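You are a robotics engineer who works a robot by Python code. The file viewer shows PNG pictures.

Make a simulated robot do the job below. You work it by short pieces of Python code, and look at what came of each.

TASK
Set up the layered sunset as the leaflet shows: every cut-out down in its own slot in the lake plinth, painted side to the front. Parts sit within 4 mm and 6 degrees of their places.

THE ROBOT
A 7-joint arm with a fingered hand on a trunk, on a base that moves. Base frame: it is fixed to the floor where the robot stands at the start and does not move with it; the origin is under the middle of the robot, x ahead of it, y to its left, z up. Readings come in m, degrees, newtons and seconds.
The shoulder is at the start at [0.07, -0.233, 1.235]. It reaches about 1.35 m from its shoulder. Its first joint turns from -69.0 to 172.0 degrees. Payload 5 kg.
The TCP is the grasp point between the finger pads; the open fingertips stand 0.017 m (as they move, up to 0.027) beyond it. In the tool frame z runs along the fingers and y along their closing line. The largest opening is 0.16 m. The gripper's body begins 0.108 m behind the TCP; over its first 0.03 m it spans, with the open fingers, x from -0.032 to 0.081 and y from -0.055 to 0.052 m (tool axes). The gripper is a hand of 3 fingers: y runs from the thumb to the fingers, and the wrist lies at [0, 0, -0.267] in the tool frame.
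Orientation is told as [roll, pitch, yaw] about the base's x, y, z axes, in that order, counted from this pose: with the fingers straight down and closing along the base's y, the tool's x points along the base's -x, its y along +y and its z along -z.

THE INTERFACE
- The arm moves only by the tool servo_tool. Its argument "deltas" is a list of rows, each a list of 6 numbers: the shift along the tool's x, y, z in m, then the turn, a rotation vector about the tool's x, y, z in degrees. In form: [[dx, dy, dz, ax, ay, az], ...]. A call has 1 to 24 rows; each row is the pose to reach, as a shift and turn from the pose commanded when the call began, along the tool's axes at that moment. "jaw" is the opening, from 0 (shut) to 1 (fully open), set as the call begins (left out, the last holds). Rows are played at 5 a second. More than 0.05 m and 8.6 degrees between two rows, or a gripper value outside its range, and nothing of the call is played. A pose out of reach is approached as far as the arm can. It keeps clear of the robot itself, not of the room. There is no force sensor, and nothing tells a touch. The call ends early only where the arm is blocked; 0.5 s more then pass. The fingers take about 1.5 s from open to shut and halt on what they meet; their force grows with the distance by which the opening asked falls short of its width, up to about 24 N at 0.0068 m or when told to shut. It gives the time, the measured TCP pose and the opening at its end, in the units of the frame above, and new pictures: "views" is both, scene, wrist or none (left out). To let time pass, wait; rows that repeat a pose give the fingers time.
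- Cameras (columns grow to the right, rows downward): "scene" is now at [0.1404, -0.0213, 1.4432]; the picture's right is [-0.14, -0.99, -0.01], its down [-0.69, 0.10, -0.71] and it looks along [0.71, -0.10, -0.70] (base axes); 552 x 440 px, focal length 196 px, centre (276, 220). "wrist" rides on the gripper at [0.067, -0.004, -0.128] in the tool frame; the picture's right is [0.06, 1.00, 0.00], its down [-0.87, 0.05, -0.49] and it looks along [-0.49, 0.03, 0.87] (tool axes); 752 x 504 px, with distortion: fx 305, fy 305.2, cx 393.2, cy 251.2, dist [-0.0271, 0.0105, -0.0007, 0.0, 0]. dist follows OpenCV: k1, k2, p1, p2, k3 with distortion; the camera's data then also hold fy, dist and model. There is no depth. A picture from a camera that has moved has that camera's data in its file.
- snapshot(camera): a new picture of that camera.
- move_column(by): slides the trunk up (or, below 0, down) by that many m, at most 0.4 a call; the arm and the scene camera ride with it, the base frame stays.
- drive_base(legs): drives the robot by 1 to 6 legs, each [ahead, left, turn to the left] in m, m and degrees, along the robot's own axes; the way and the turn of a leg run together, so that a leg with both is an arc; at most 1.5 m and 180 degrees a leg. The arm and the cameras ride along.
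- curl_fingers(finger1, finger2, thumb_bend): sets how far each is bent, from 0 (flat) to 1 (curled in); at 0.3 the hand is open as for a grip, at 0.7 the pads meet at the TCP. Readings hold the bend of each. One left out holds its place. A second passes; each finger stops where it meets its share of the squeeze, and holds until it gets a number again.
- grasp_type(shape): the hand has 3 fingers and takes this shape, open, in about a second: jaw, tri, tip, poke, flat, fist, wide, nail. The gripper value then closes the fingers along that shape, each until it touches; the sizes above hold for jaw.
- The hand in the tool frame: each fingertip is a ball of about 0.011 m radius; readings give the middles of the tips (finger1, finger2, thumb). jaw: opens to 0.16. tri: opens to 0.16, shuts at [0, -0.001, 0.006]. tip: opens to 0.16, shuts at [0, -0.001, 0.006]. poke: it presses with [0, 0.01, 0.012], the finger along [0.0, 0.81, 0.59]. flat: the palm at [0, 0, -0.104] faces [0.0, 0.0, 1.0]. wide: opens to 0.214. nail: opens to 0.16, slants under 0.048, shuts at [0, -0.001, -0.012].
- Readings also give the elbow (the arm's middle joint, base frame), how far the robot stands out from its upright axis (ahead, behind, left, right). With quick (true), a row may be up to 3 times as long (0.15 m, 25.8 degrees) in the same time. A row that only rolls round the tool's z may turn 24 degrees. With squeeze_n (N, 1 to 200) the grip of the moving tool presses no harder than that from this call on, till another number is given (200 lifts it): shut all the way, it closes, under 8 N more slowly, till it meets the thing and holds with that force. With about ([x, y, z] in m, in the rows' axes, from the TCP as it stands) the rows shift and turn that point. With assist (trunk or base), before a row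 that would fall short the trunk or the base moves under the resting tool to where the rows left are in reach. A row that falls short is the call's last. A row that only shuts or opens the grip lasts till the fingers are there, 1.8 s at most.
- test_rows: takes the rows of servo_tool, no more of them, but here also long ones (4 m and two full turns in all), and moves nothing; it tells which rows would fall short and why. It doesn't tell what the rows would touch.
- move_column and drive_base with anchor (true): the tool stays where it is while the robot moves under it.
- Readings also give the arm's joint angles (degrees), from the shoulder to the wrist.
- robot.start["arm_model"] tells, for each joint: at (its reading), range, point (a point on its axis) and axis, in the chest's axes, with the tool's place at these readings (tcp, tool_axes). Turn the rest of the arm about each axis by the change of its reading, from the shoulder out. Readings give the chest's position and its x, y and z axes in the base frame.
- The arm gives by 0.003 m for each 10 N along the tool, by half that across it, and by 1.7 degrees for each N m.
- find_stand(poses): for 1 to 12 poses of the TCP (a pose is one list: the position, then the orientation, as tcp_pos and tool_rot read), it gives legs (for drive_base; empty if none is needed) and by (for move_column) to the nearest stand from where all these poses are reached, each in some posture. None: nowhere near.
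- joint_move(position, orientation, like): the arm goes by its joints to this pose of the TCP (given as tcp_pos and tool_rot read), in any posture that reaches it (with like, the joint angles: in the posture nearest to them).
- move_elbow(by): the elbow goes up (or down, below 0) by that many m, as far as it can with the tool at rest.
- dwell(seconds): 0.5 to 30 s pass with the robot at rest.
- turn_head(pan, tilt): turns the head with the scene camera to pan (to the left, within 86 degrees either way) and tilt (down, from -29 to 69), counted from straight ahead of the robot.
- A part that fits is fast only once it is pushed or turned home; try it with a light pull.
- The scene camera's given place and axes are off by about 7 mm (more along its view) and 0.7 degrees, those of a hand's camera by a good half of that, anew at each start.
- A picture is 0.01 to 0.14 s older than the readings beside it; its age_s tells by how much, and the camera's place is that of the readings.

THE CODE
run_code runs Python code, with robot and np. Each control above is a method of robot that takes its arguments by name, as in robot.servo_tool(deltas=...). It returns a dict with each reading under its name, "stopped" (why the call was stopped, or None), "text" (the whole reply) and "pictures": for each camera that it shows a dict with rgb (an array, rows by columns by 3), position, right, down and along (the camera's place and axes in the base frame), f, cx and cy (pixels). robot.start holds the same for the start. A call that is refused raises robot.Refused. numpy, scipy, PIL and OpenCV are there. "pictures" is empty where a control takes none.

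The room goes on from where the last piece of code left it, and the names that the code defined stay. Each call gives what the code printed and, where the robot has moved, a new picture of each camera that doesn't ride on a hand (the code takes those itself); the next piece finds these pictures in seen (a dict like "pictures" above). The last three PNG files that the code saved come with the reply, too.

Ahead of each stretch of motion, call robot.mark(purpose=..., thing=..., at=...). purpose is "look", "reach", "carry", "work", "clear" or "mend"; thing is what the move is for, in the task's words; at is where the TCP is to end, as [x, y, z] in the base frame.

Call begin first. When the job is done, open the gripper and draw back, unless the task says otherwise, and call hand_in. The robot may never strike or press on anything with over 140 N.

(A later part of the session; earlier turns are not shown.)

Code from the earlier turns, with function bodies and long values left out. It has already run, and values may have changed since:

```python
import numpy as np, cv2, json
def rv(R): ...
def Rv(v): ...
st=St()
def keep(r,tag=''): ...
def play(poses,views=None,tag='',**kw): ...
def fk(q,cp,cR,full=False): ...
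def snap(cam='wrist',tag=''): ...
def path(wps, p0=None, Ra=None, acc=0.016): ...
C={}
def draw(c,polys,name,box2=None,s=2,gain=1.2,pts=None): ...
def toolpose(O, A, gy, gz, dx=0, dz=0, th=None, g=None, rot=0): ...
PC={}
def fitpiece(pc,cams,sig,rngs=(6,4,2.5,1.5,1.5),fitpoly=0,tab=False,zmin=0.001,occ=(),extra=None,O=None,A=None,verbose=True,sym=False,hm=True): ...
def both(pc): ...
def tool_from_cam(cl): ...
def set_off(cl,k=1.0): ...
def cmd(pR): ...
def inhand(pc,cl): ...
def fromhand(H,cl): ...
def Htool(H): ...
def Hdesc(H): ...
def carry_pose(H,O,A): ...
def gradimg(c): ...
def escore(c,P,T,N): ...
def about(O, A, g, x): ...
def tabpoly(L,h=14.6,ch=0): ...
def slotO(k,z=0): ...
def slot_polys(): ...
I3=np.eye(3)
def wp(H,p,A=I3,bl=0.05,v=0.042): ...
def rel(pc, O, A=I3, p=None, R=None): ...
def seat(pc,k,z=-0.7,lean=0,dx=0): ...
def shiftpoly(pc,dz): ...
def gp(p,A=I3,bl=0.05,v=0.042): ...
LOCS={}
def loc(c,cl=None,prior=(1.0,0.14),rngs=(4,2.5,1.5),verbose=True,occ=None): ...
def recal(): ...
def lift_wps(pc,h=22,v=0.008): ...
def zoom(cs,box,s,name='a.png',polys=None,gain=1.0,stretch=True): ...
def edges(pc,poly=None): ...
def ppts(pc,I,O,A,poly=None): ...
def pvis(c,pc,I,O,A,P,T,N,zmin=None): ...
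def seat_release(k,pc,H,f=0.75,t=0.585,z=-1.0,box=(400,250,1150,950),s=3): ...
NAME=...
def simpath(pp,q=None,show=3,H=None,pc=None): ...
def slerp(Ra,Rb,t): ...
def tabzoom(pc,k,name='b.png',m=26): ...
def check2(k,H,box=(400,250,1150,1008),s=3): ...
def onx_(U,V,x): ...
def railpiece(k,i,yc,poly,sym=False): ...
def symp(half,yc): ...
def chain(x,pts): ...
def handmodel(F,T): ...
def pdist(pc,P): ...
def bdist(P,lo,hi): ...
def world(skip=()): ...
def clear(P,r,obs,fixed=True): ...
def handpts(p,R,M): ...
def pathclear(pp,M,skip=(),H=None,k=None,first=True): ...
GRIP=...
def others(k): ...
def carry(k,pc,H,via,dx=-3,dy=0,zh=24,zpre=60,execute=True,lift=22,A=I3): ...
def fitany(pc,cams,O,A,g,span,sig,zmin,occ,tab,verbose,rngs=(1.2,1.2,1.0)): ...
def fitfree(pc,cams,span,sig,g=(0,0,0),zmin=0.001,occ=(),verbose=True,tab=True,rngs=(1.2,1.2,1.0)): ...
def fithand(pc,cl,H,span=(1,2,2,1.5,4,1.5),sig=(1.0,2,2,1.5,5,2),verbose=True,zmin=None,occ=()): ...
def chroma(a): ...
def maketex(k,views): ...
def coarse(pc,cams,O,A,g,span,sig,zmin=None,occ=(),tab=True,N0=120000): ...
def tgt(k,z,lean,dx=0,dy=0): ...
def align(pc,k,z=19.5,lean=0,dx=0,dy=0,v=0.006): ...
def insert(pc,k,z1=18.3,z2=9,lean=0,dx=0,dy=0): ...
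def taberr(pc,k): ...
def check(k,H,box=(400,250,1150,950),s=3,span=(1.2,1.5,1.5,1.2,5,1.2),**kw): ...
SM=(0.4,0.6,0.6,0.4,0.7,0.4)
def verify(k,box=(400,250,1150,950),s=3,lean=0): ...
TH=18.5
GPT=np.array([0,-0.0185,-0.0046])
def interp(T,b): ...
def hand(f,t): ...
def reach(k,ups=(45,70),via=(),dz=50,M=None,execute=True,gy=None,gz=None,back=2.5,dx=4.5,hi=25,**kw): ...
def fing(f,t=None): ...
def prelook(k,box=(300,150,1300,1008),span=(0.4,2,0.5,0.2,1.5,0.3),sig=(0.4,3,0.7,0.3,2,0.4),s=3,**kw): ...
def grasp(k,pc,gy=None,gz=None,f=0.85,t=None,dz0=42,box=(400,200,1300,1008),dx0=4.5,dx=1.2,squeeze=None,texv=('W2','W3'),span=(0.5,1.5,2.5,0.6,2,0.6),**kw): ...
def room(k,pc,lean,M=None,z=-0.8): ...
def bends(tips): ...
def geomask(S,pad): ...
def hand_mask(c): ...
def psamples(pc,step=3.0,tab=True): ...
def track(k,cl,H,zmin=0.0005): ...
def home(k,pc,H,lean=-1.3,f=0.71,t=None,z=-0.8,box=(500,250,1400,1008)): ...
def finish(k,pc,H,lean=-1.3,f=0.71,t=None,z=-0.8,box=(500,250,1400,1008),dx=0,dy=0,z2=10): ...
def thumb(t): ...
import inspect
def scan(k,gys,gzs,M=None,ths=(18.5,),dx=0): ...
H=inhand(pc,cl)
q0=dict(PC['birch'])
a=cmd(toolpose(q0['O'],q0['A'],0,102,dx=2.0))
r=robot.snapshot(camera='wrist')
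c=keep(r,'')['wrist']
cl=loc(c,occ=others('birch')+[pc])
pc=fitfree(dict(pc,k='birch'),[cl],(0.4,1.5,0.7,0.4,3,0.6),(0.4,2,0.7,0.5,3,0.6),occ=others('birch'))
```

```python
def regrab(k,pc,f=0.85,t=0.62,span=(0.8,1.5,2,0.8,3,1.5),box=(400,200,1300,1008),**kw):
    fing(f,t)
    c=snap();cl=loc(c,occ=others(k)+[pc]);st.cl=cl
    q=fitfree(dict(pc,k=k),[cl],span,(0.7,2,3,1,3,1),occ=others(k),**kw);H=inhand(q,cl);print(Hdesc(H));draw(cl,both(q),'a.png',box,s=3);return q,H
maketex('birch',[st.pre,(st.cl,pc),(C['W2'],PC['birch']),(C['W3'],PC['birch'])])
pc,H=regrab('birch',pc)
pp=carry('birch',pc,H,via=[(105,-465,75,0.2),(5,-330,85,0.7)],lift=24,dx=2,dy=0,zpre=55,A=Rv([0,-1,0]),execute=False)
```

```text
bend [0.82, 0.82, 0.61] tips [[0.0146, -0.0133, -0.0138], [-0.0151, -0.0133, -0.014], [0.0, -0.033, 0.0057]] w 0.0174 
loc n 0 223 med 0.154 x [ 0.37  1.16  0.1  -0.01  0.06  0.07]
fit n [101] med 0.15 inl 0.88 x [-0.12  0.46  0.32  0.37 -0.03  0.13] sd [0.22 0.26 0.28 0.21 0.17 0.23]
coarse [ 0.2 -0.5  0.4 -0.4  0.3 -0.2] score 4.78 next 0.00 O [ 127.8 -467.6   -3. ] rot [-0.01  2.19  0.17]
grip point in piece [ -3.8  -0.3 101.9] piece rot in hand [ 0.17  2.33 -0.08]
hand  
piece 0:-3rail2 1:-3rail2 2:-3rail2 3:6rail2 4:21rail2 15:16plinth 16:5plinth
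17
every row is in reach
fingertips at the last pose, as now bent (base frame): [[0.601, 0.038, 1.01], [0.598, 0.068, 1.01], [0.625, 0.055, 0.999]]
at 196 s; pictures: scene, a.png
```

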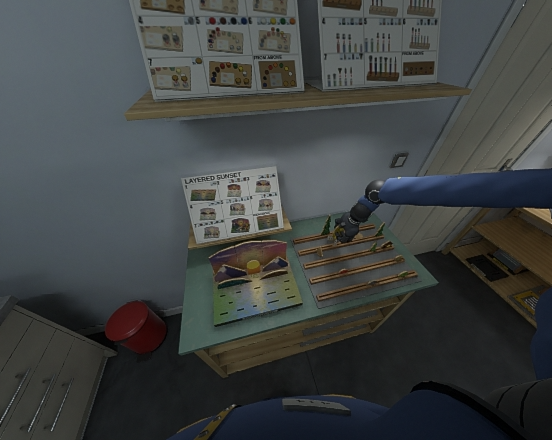

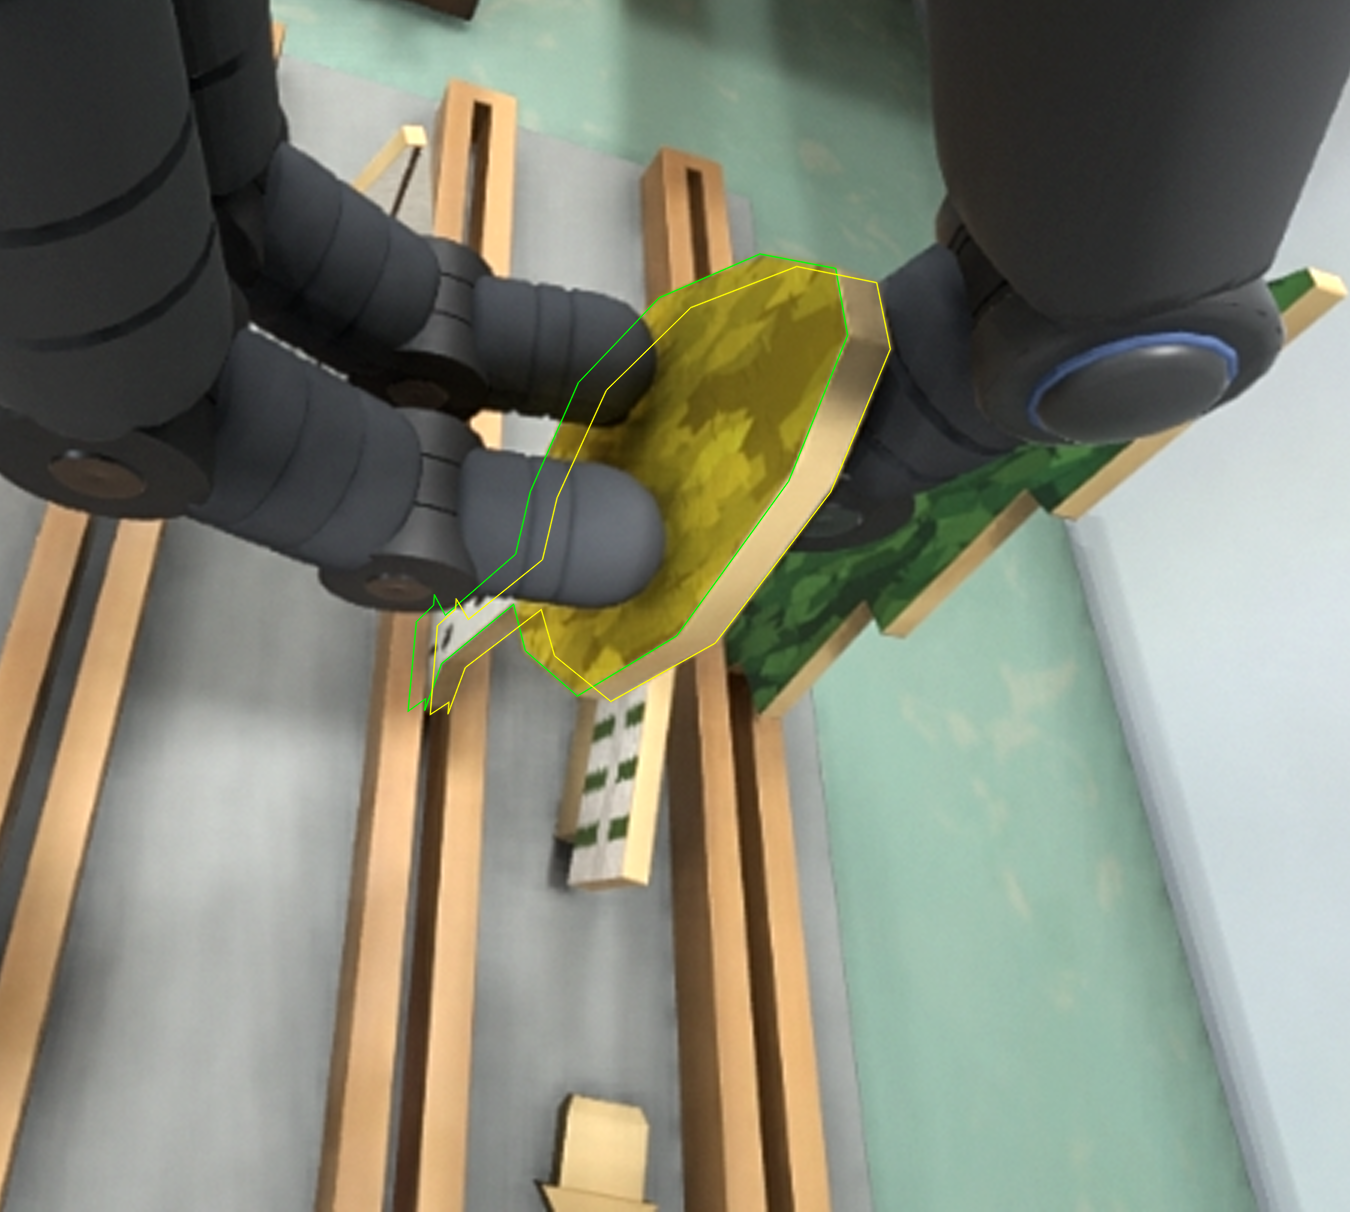

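```python
pp=carry('birch',pc,H,via=[(105,-465,75,0.2),(5,-330,85,0.7)],lift=24,dx=1,dy=0,zpre=55,A=Rv([0,-2,0]))
pc,H=check('birch',H,span=(1.2,1.5,2,1.2,6,1.5),box=(400,250,1150,900))
print(st.last['bend'],st.last['fingertips'])
```

```text
hand  
piece 0:-3rail2 1:-3rail2 2:-3rail2 3:6rail2 4:21rail2 15:16plinth 16:5plinth
17
t 199.9 p [0.5905 0.0496 0.9935] err mm [-0.  -0.7  0.5] deg [-0.04  0.42 -0.08] w 0.0199
loc n 94 12 med 0.075 x [-0.82  0.25  0.82  0.07 -0.07  0.04]
fit n [134] med 0.24 inl 0.78 x [-0.11  0.41  0.27  0.34 -0.01  0.44] sd [0.13 0.2  0.23 0.15 0.1  0.27]
coarse [ 1.3 -0.1  1.8  0.3  2.5 -0.1] score 3.74 next 3.37 O [ -23.4 -151.1   24.9] rot [0.27 1.   0.08]
grip point in piece [-5.1 -0.1 99.9] piece rot in hand [0.46 4.98 0.1 ]
tab corner errors [-3.7 -1.   8.9] [-3.6 -1.   8.8]
[0.85, 0.85, 0.38] [[0.0152, -0.018, -0.0198], [-0.0153, -0.017, -0.0196], [0.0002, -0.0334, 0.0073]]
at 200 s; pictures: scene, a.png, b.png
```

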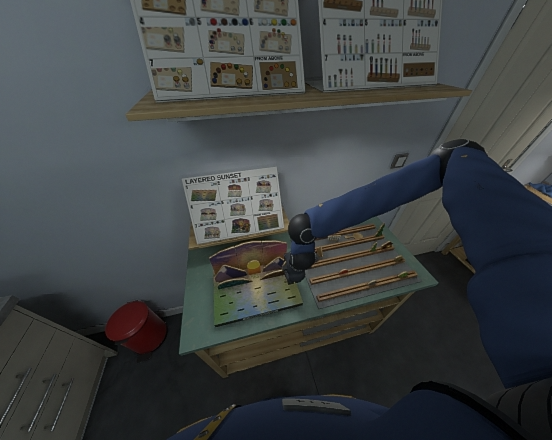

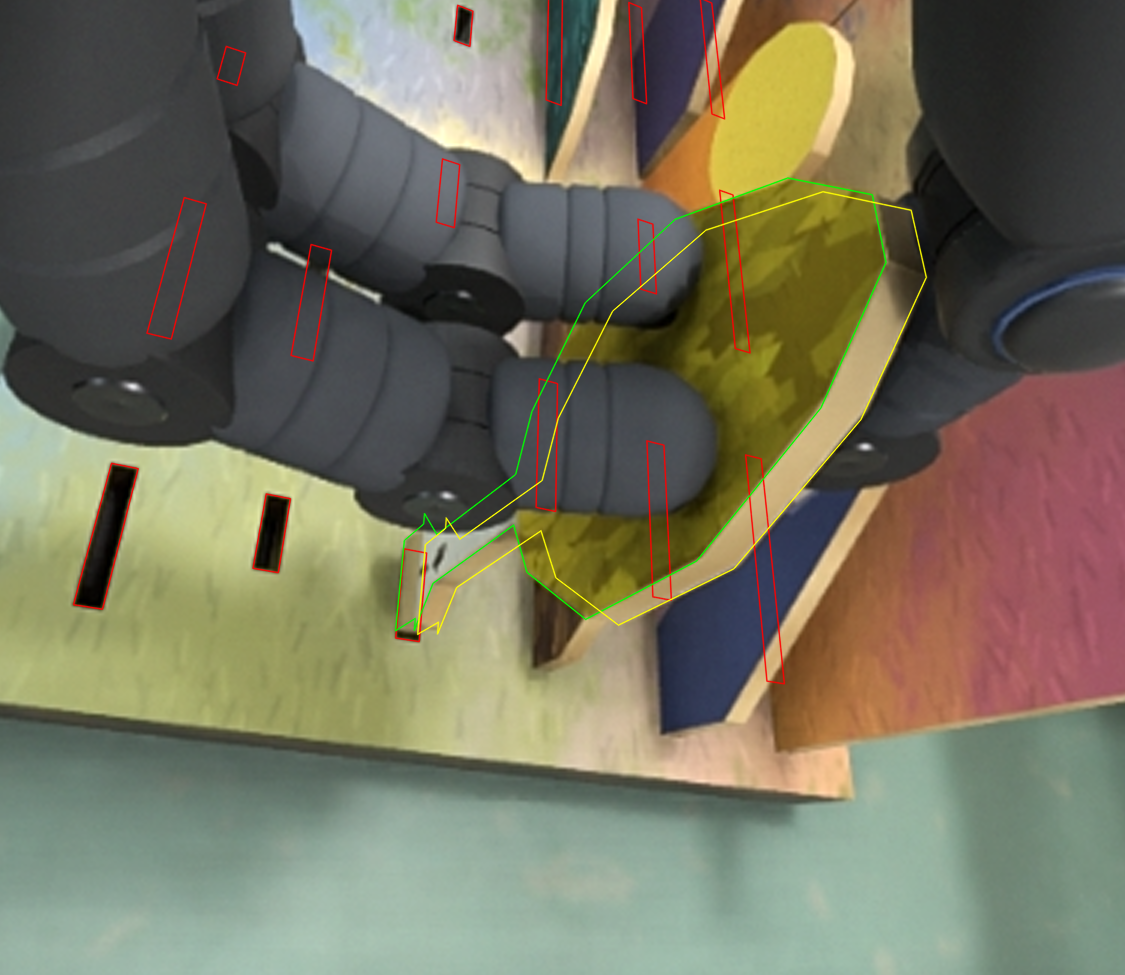

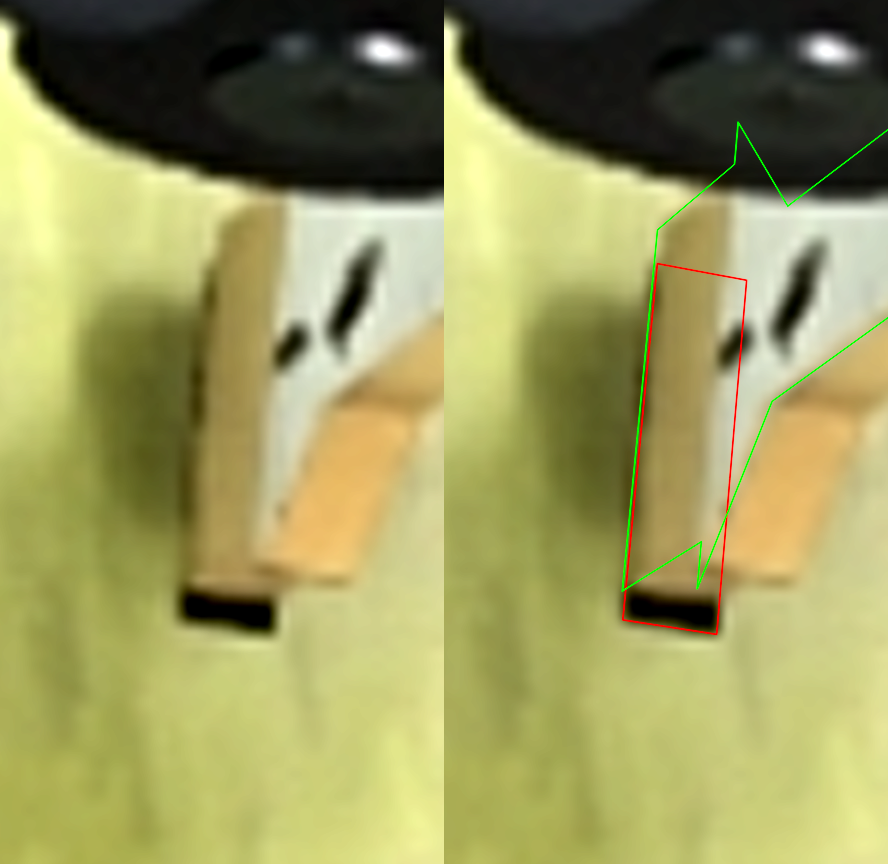

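```python
align(pc,'birch',z=19.5,lean=0,dx=-0.3)
pc,H=check('birch',H,span=SM,box=(400,250,1150,900))
print(st.last['bend'],st.last['fingertips'])
```

```text
t 200.9 p [0.5916 0.0523 0.9874] err mm [-0.2  0.2  0.1] deg [0.05 0.23 0.01] w 0.0199
loc n 97 0 med 0.106 x [ 0.35 -0.64  0.36  0.05  0.02 -0.06]
fit n [139] med 0.2 inl 0.9 x [ 0.15  0.37  0.37  0.38 -0.15 -0.09] sd [0.12 0.16 0.24 0.12 0.09 0.29]
coarse [-0.   0.2 -0.2 -0.1  0.  -0.3] score 4.17 next 0.00 O [ -18.3 -147.5   19.5] rot [ 0.41 -0.33 -0.22]
grip point in piece [-4.9  0.1 99.5] piece rot in hand [ 0.77  4.81 -0.27]
tab corner errors [1.8 2.6 3.6] [1.8 2.6 3.4]
[0.85, 0.85, 0.38] [[0.0152, -0.018, -0.0198], [-0.0153, -0.017, -0.0196], [0.0002, -0.0334, 0.0073]]
at 201 s; pictures: scene, a.png, b.png
```

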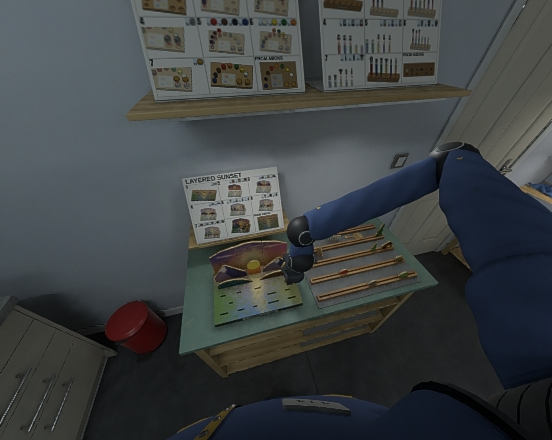

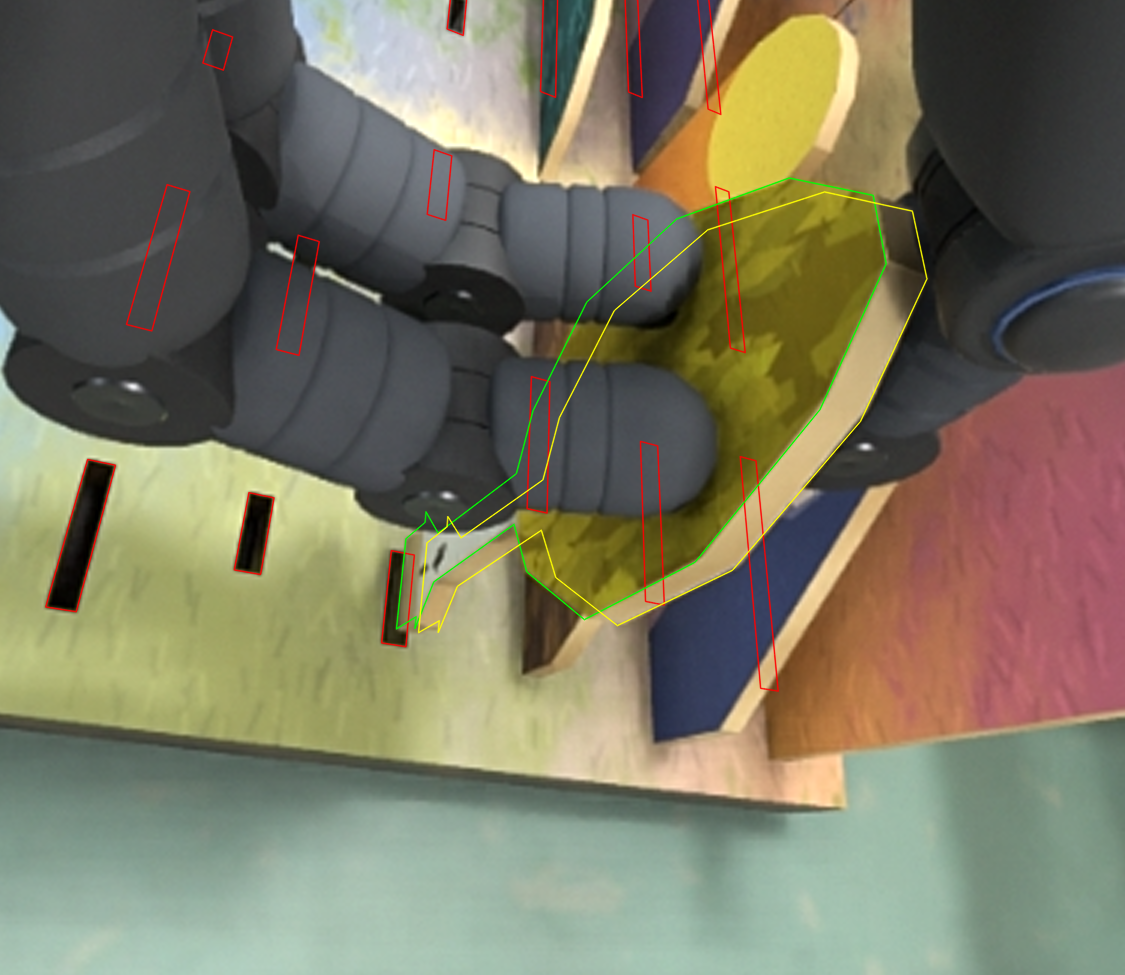

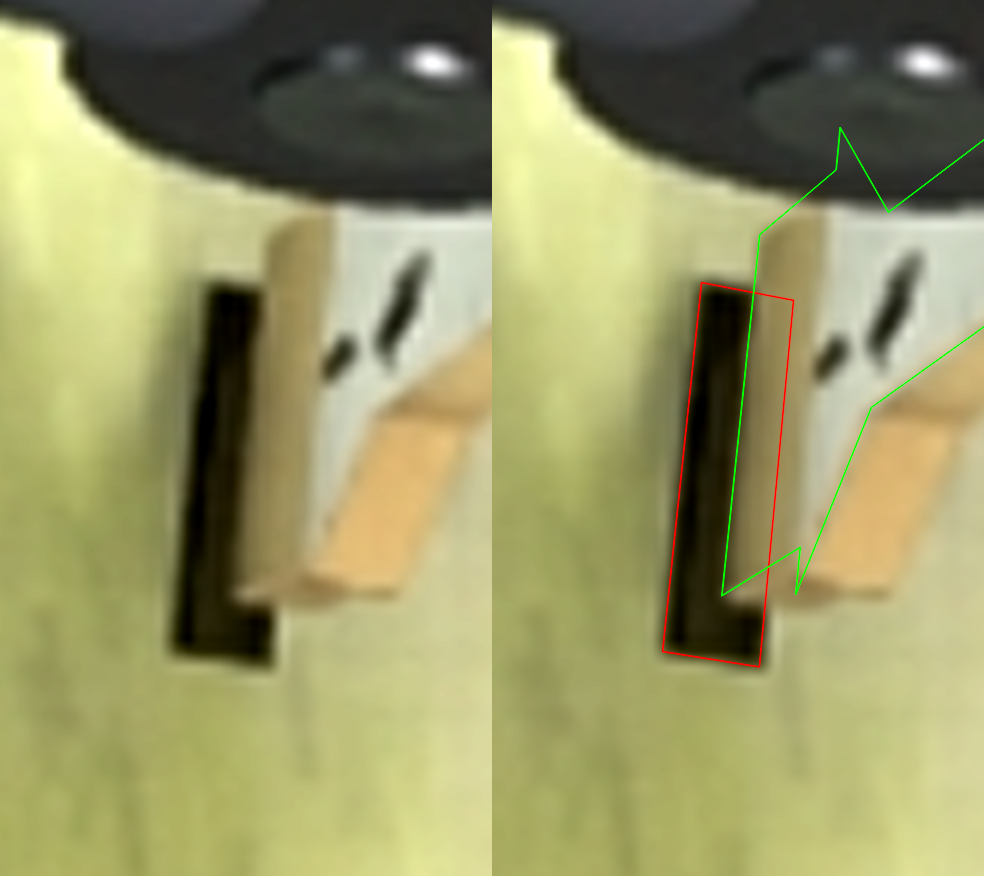

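```python
def hjaw(j): 
    y=11.5+80*j;return hand(*bends([[0,y/1000,0],[0,y/1000,0],[0,-y/1000,0]]))
def home(k,pc,H,lean=-1.3,f=0.71,t=None,z=-0.8,box=(500,250,1400,1008)):
    robot.mark(purpose='work',thing=NAME[k],at=[float(x) for x in rel(pc,slotO(k,z))[0]])
    o=slotO(k,z);o[:2]=0.5*(o[:2]+[0.14*lean/1000,0])+0.5*pc['O'][:2]
    a=rel(pc,o,Rv([0,lean,0]));play(path([(a[0],a[1],0,0.003)]))
    robot.mark(purpose='clear',thing=NAME[k],at=[float(x) for x in st.p+[0,0,0.06]])
    if t=='jaw': play([(st.p,st.R)],jaw=f);print(st.last['bend'],st.last['fingertips'])
    else: fing(f,t)
    q=verify(k,box,lean=lean/2);print('room',clear(*handpts(*tool_from_cam(st.cl),hand(*bends(st.last['fingertips']))),world((k,))))
    return q,H
pc,H=finish('birch',pc,H,lean=0,f=0.31,t='jaw',dx=-0.2,dy=0.2,box=(400,250,1150,900))
```

```text
t 202.0 p [0.5904 0.0506 0.9764] err mm [-0.2  0.4 -1.5] deg [ 0.1  -0.09 -0.21] w 0.0203
loc n 92 0 med 0.086 x [-0.07 -0.43 -0.32 -0.09  0.01  0.  ]
fit n [108] med 0.18 inl 0.89 x [-0.14  0.04  0.38  0.13  0.04  0.15] sd [0.12 0.18 0.21 0.13 0.1  0.24]
coarse [ 0.1  0.3 -0.2 -0.  -0.2 -0. ] score 4.33 next 0.00 O [ -20.4 -149.9   10.2] rot [-0.02 -0.32 -0.24]
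grip point in piece [-5.   0.  99.4] piece rot in hand [ 0.75  4.72 -0.31] rel slot [-0.4  0.1 10.2] [-0.02 -0.32 -0.24]
t 203.3 p [0.5913 0.0512 0.9678] err mm [-0.   1.1  0.8] deg [0.15 0.19 0.14] w 0.0203
t 205.4 p [0.5911 0.0512 0.9679] err mm [-0.2  1.1  0.9] deg [0.25 0.2  0.14] w 0.0511
[0.58, 0.58, 0.57] [[0.0145, 0.0354, 0.0059], [-0.0153, 0.0352, 0.006], [-0.0002, -0.0359, 0.0042]]
loc n 124 0 med 0.085 x [-0.81 -0.21 -0.73 -0.03 -0.01  0.06]
fit n [146] med 0.19 inl 0.91 x [-0.07 -0.09  0.28  0.14 -0.05  0.01] sd [0.12 0.15 0.24 0.12 0.1  0.17]
coarse [ 0.   0.6 -0.5 -0.  -1.3  0.2] score 4.42 next 0.00 O [ -20.2 -149.4   -0.2] rot [ 0.14 -1.24  0.37]
rel slot [-0.2  0.6 -0.2]
room (np.float64(51.98665237479151), 'hillR')
at 205 s; pictures: scene, a.png
```

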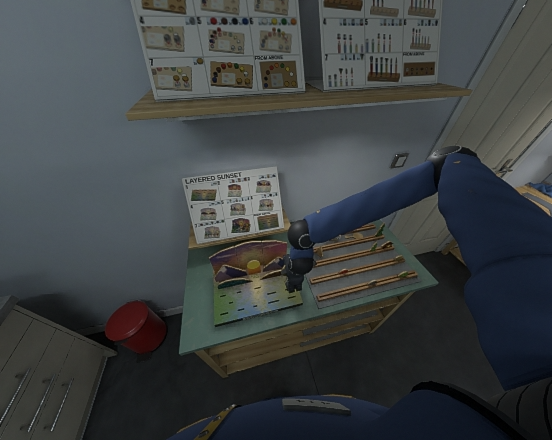

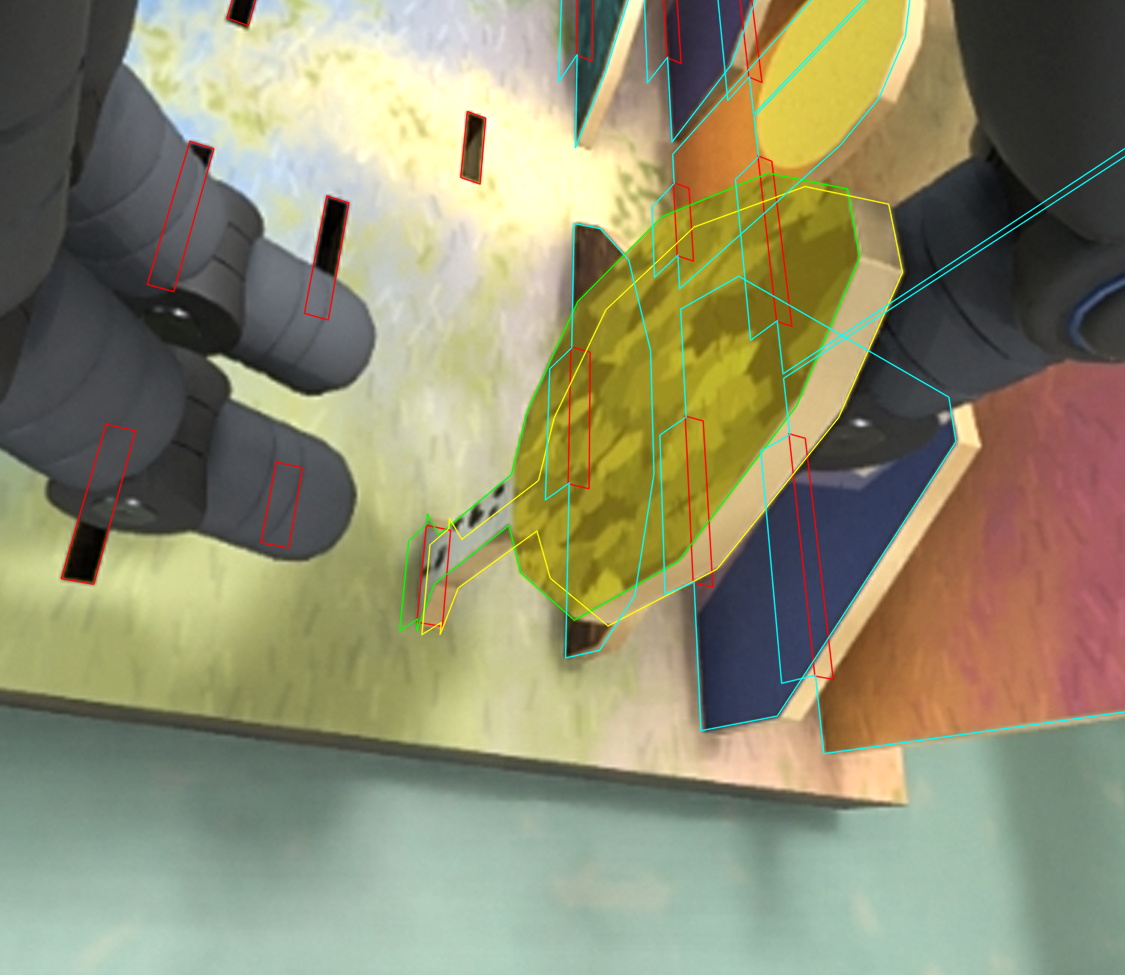

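```python
HOPEN=hjaw(0.31)
TH0,GPT0=18.5,np.array([0,-0.0185,-0.0046])
def setgrip(th,g):
    global TH,GPT
    TH=th;GPT=np.array([0,g[0],g[1]])/1000
setgrip(13,(-7.4,2.6))
GRIP['firT']=(0,67)
k='firT';q=PC[k]
for dz in (100,60,30,0):
    a=toolpose(q['O'],q['A'],0,67,dz=dz,dx=0);print(dz,clear(*handpts(*a,HOPEN),{'m':q},False),clear(*handpts(*a,HOPEN),world((k,))))
HS2=hand(0.745,0.655)
a=toolpose(q['O'],q['A'],0,67);print('shut',clear(*handpts(*a,HS2),world((k,))))
a=toolpose(slotO(k),I3,0,67);print('seat',clear(*handpts(*a,HS2),world((k,))),clear(*handpts(*a,HOPEN),world((k,))),clear(*handpts(*a,hjaw(0.15)),world((k,))))
pp=reach('firT',ups=(66,84),via=[(70,-320,205,0.5)],back=5,dx=0,dz=62,hi=58,execute=False)
simpath(pp,show=4)
```

```text
100 (np.float64(18.577734670749518), 'm') (np.float64(114.40243417588337), 'fence')
60 (np.float64(15.789157824456098), 'm') (np.float64(74.43637551080448), 'fence')
30 (np.float64(15.789157824456066), 'm') (np.float64(44.49372482447767), 'fence')
0 (np.float64(9.587279355127173), 'm') (np.float64(14.686982746805622), 'fence')
shut (np.float64(32.76958457032945), 'fence')
seat (np.float64(21.865919406979497), 'hillL') (np.float64(16.494680745469893), 'hillL') (np.float64(20.605771933413642), 'hillL')
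hand  0:1birch 1:4birch 2:5birch 3:6birch 4:7birch 5:11birch 15:17firT 16:16firT 17:16firT
18 every row is in reach
fingertips at the last pose, as now bent (base frame): [[0.831, -0.236, 0.989], [0.828, -0.206, 0.989], [0.897, -0.214, 1.009]]
Traceback (most recent call last):
  File "code128", line 16, in <module>
    simpath(pp,show=4)
    ~~~~~~~^^^^^^^^^^^
  File "code53", line 8, in simpath
    q,e=ik2(p,R,cp,cR,q,it=9,k=0.03);pts=fk(q,cp,cR,True)[2]
        ~~~^^^^^^^^^^^^^^^^^^^^^^^^^
  File "code6", line 5, in ik2
    a,B,pts,axs=fk(q,cp,cR,True)
                ~~^^^^^^^^^^^^^^
  File "code5", line 12, in fk
    Ri=rod(JA[i],np.radians(q[i]-q0[i])); t=t+R@(JP[i]-Ri@JP[i]); R=R@Ri
                                 ~~^^^
KeyError: 0
at 205 s; pictures: scene
```

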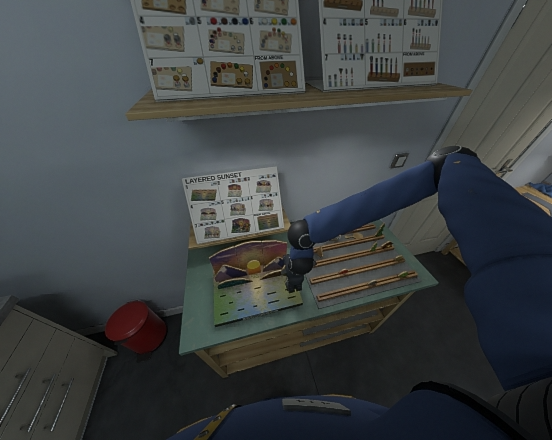

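```python
am=robot.start['arm_model'];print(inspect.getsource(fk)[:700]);print(type(am),list(am)[:8] if isinstance(am,dict) else am[0])
J=am['joints'] if isinstance(am,dict) and 'joints' in am else None
q0=np.array([j['at'] for j in J]) if J else np.array(am['at'])
print(q0)
simpath(pp,show=4)
```

```text
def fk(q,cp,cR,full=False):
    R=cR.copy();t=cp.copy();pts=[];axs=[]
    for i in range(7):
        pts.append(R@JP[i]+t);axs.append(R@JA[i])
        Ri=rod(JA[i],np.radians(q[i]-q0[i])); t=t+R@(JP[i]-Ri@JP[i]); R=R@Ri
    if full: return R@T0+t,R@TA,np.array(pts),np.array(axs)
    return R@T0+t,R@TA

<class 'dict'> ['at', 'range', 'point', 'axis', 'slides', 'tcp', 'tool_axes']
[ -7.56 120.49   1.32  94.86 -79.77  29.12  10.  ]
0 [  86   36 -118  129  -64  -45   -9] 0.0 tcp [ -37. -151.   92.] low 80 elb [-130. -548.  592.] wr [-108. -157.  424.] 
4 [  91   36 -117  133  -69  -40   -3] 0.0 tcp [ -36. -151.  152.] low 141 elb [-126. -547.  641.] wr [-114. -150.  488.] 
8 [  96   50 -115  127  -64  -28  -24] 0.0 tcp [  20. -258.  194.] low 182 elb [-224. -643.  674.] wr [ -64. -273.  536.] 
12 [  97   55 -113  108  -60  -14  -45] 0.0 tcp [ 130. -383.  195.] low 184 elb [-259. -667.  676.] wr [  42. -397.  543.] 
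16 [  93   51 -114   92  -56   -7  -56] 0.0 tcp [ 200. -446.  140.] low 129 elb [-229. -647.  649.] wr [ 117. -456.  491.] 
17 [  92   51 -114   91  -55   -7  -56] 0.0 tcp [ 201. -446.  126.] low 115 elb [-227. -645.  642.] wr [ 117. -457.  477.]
at 205 s; pictures: none, as the robot has not moved
```

```python
pp=reach('firT',ups=(66,84),via=[(70,-320,205,0.5)],back=6,dx=2,dz=62,hi=58)
pc=prelook('firT',span=(0.4,2,0.5,0.3,2,0.5))
```

```text
hand  0:1birch 1:4birch 2:6birch 3:6birch 4:7birch 5:8birch 6:17birch 16:18firT 17:18firT 18:18firT
19 
t 209.6 p [ 0.8645 -0.2175  1.0049] err mm [ 0.6  1.5 -0.2] deg [-0.1   0.14  0.07] w 0.0494
loc n 0 226 med 0.152 x [-0.23  0.77  0.18  0.   -0.05  0.02]
fit n [138] med 0.18 inl 0.8 x [ 0.2  -0.78  0.39 -0.05 -0.19 -0.35] sd [0.21 0.4  0.56 0.2  0.12 0.24]
coarse [-0.3  0.3  0.2 -0.   0.2  0.2] score 4.09 next 0.00 O [ 211.5 -446.5   -2.8] rot [-0.07 -1.24  0.1 ]
at 210 s; pictures: scene, a.png
```

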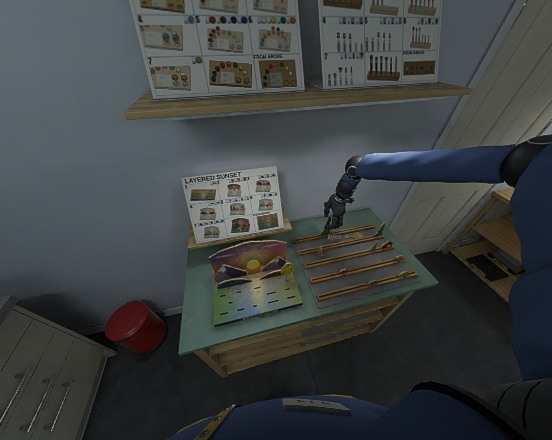

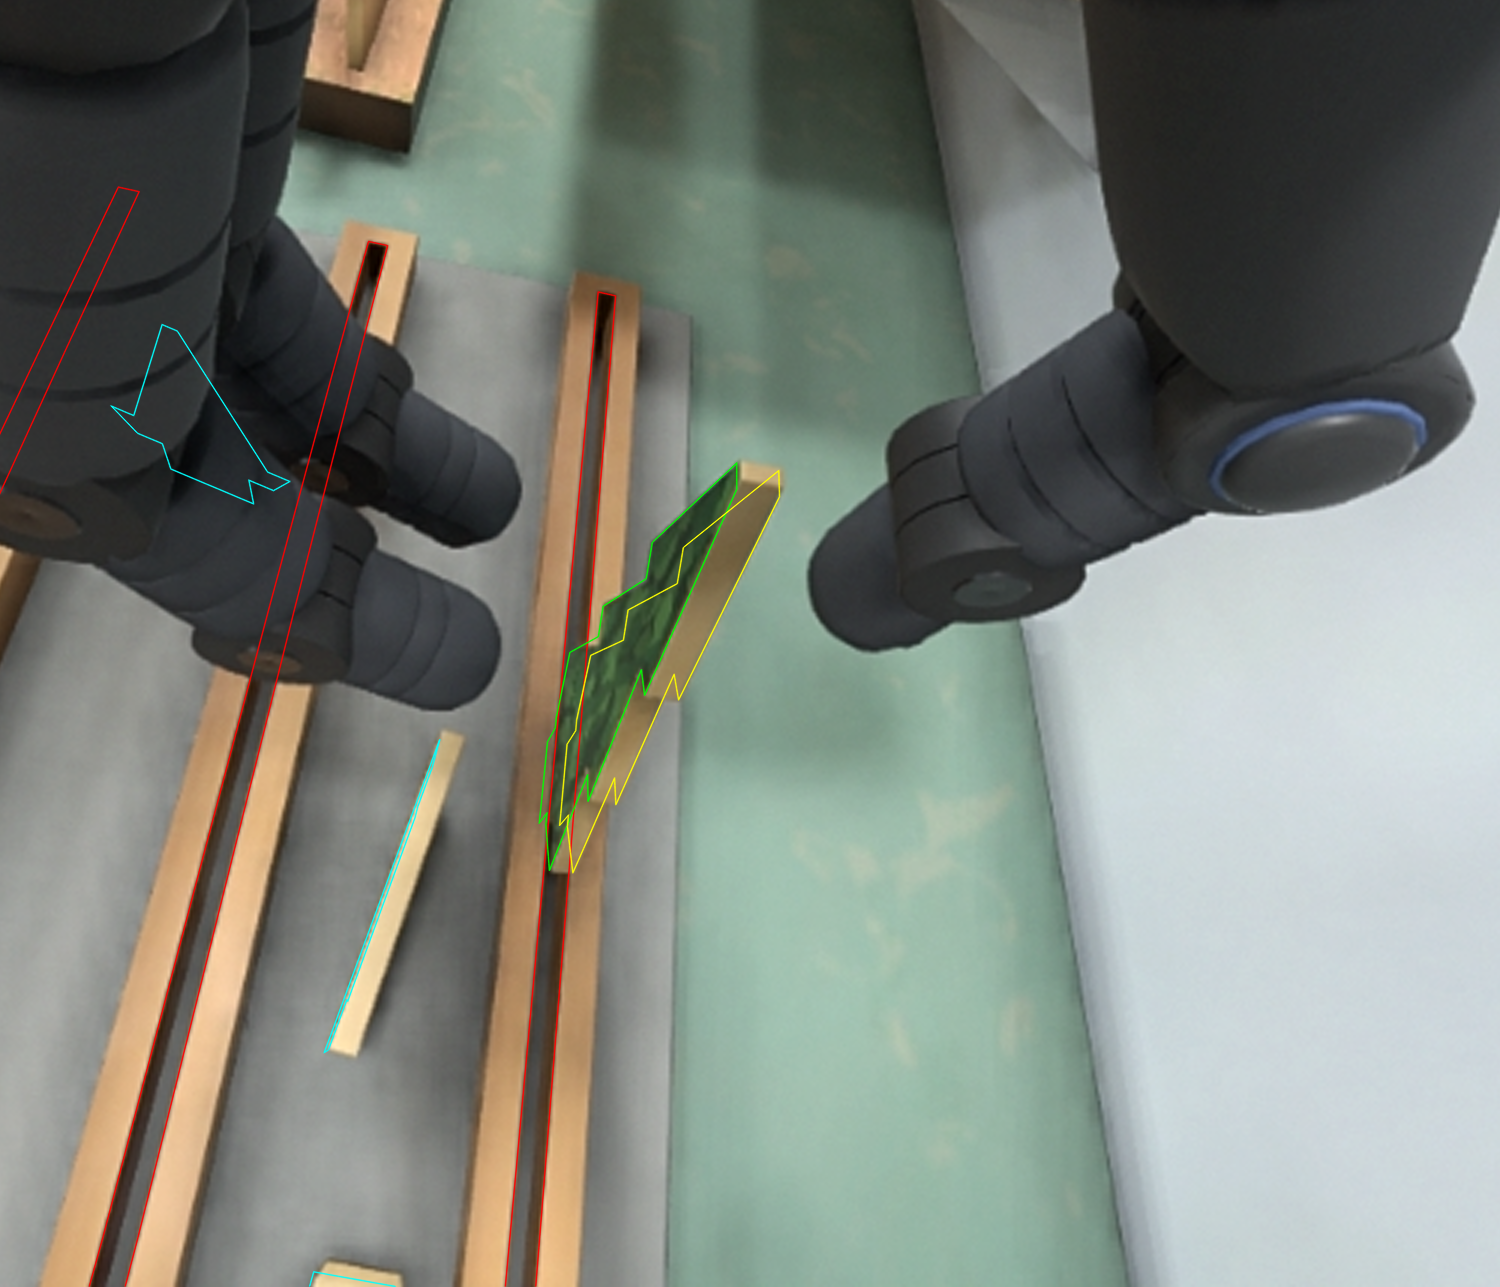

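```python
PC['firT'].update(O=pc['O'],A=pc['A']);GRIP['firT']=(0,70)
pc,H=grasp('firT',pc,f=0.80,t=0.665,dz0=50,dx0=1.5,dx=0.3,span=(0.8,1.5,2,0.8,3,1.5),box=(400,100,1300,1008))
```

```text
offset mm [-0.2 -1.5  1.3] deg [ 0.08 -0.13 -0.05]
t 211.2 p [ 0.8628 -0.2205  0.9449] err mm [-0.7  0.2 -3.1] deg [-0.06 -0.04  0.25] w 0.0494
bend [0.76, 0.76, 0.65] tips [[0.0152, -0.0003, -0.0052], [-0.0143, -0.0002, -0.0045], [0.0, -0.0218, 0.0053]] w 0.0144 
loc n 0 176 med 0.2 x [0.47 0.31 0.1  0.02 0.04 0.05]
fit n [102] med 0.13 inl 0.93 x [-0.01  0.35 -0.12  1.01 -0.42  0.94] sd [0.23 0.43 0.3  0.27 0.15 0.21]
coarse [-0.3 -1.5 -0.5 -0.2 -1.1 -0.3] score 4.06 next 0.00 O [ 211.1 -448.    -2.1] rot [ 0.54 -2.68  0.55]
grip point in piece [-0.4  1.6 66.5] piece rot in hand [ 0.6  -1.58  0.26]
at 212 s; pictures: scene, a.png
```

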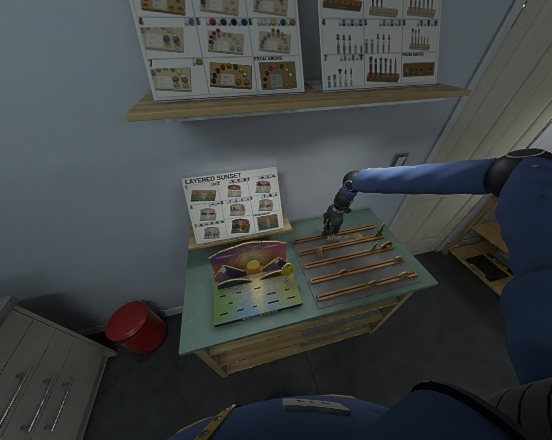

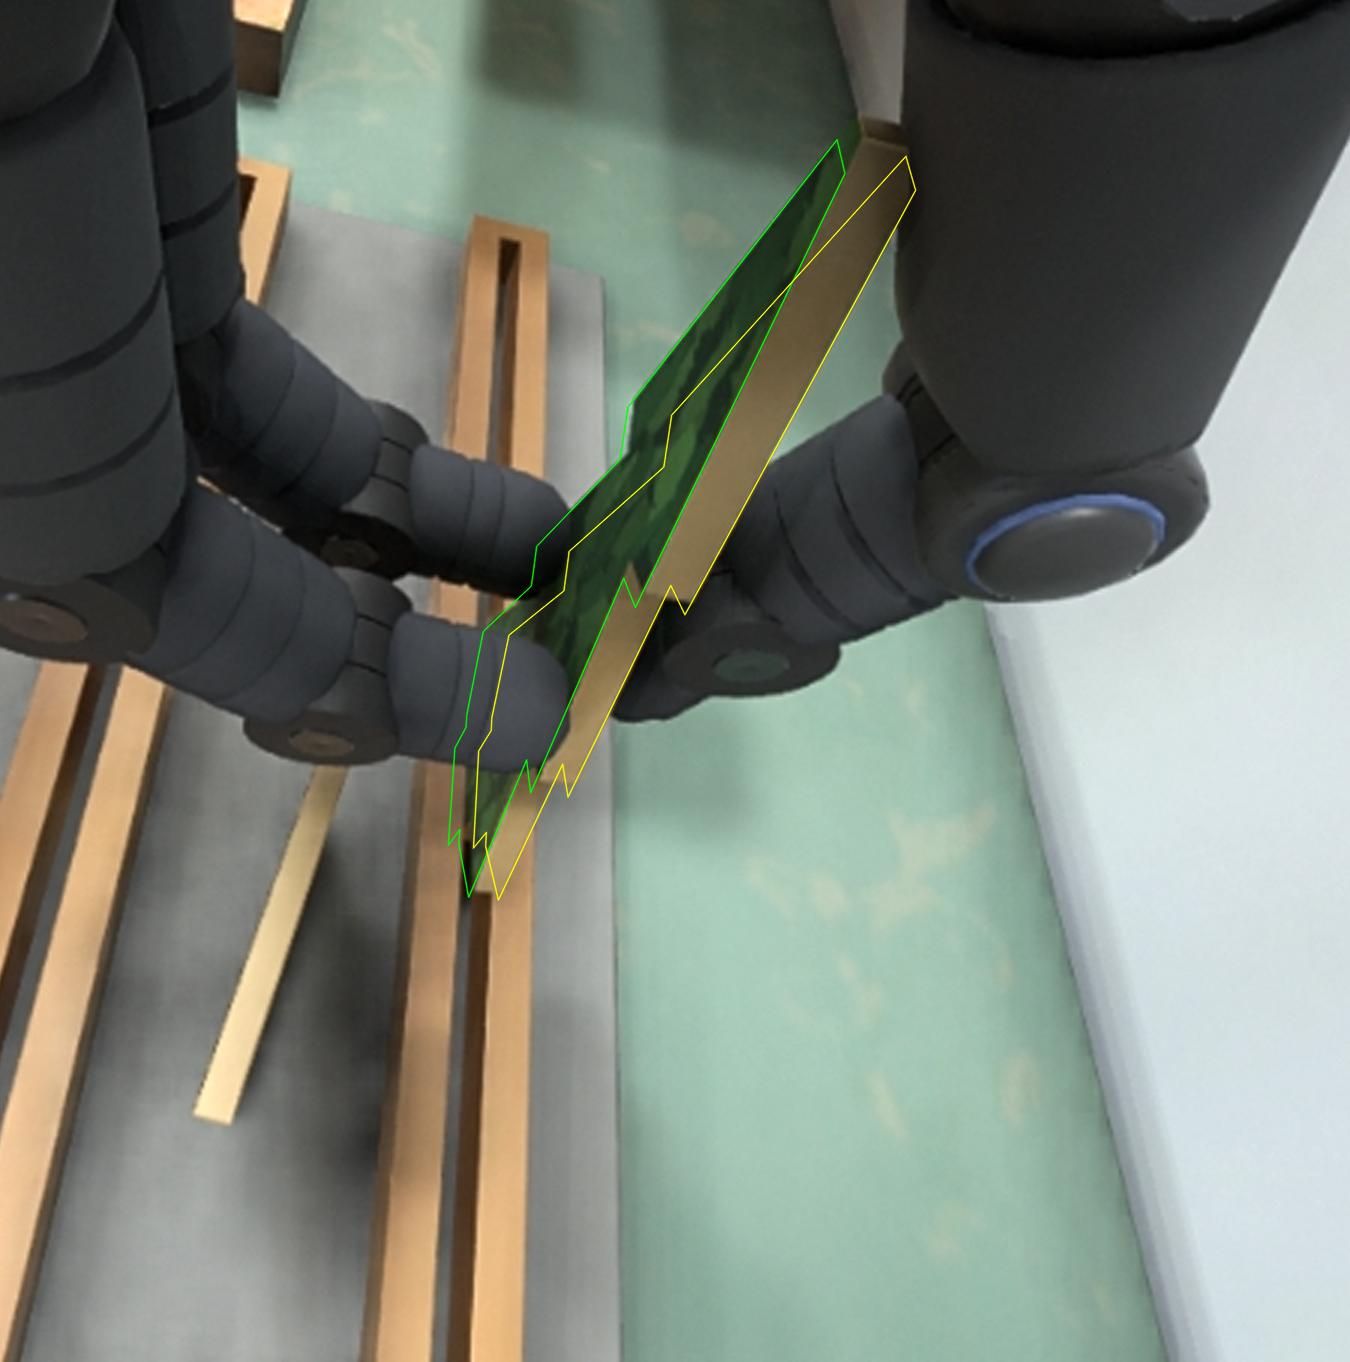

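```python
ids=list(LOCS)[-14:];print(ids,[np.round(LOCS[i]['position']*1000).astype(int).tolist() for i in ids])
```

```text
[65, 66, 67, 68, 69, 70, 71, 72, 73, 74, 75, 76, 77, 78] [[-79, -182, 122], [-76, -181, 114], [56, -538, 280], [66, -536, 212], [66, -537, 212], [69, -537, 214], [68, -537, 214], [68, -537, 214], [-94, -221, 235], [-93, -217, 228], [-95, -218, 219], [-93, -218, 210], [169, -514, 253], [166, -516, 193]]
at 212 s; pictures: none, as the robot has not moved
```

```python
k='firT'
cams=[LOCS[i] for i in (67,68,72,77)]+[C['W2'],C['W3']]
base=dict(PC[k])
qf=fitpiece(base,cams,(0.3,1.5,0.5,0.2,1,0.3),rngs=(2.5,2,1.5,1.5),fitpoly=1.5,sym=True,occ=[dict(PC['birch'])])
print(np.round(np.array(qf['poly']),1).tolist(),qf['O']*1000,rv(qf['A']))
cl=st.cl
q2=fitpiece(dict(qf,O=pc['O'],A=pc['A']),[cl],(0.5,2,1.5,1,2,1),rngs=(4,3,2,1.5,1.5))
print(q2['O']*1000,rv(q2['A']))
zoom([cl,cl],(660,160,1060,720),3,'a.png',polys=[[],both(q2)])
```

```text
fit n [110, 107, 96, 144, 7, 47] med 0.13 inl 0.9 x [ 0.09  0.18  0.16  0.03 -0.04 -0.06] sd [0.15 0.12 0.33 0.07 0.08 0.19]
[[14.9, 0.0], [29.6, 16.7], [13.6, 60.5], [22.6, 64.0], [8.2, 107.0], [14.9, 110.3], [2.0, 158.2], [-2.0, 158.2], [-14.9, 110.3], [-8.2, 107.0], [-22.6, 64.0], [-13.6, 60.5], [-29.6, 16.7], [-14.9, 0.0]] [ 211.5486 -446.3471   -2.6375] [-0.0365 -1.2789  0.0379]
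fit n [108] med 0.23 inl 0.88 x [ 0.35  0.33  0.74 -0.47  0.17 -0.38] sd [0.27 0.56 0.45 0.29 0.17 0.32]
[ 211.3945 -447.6259   -1.3289] [ 0.077  -2.5053  0.1598]
at 212 s; pictures: a.png
```

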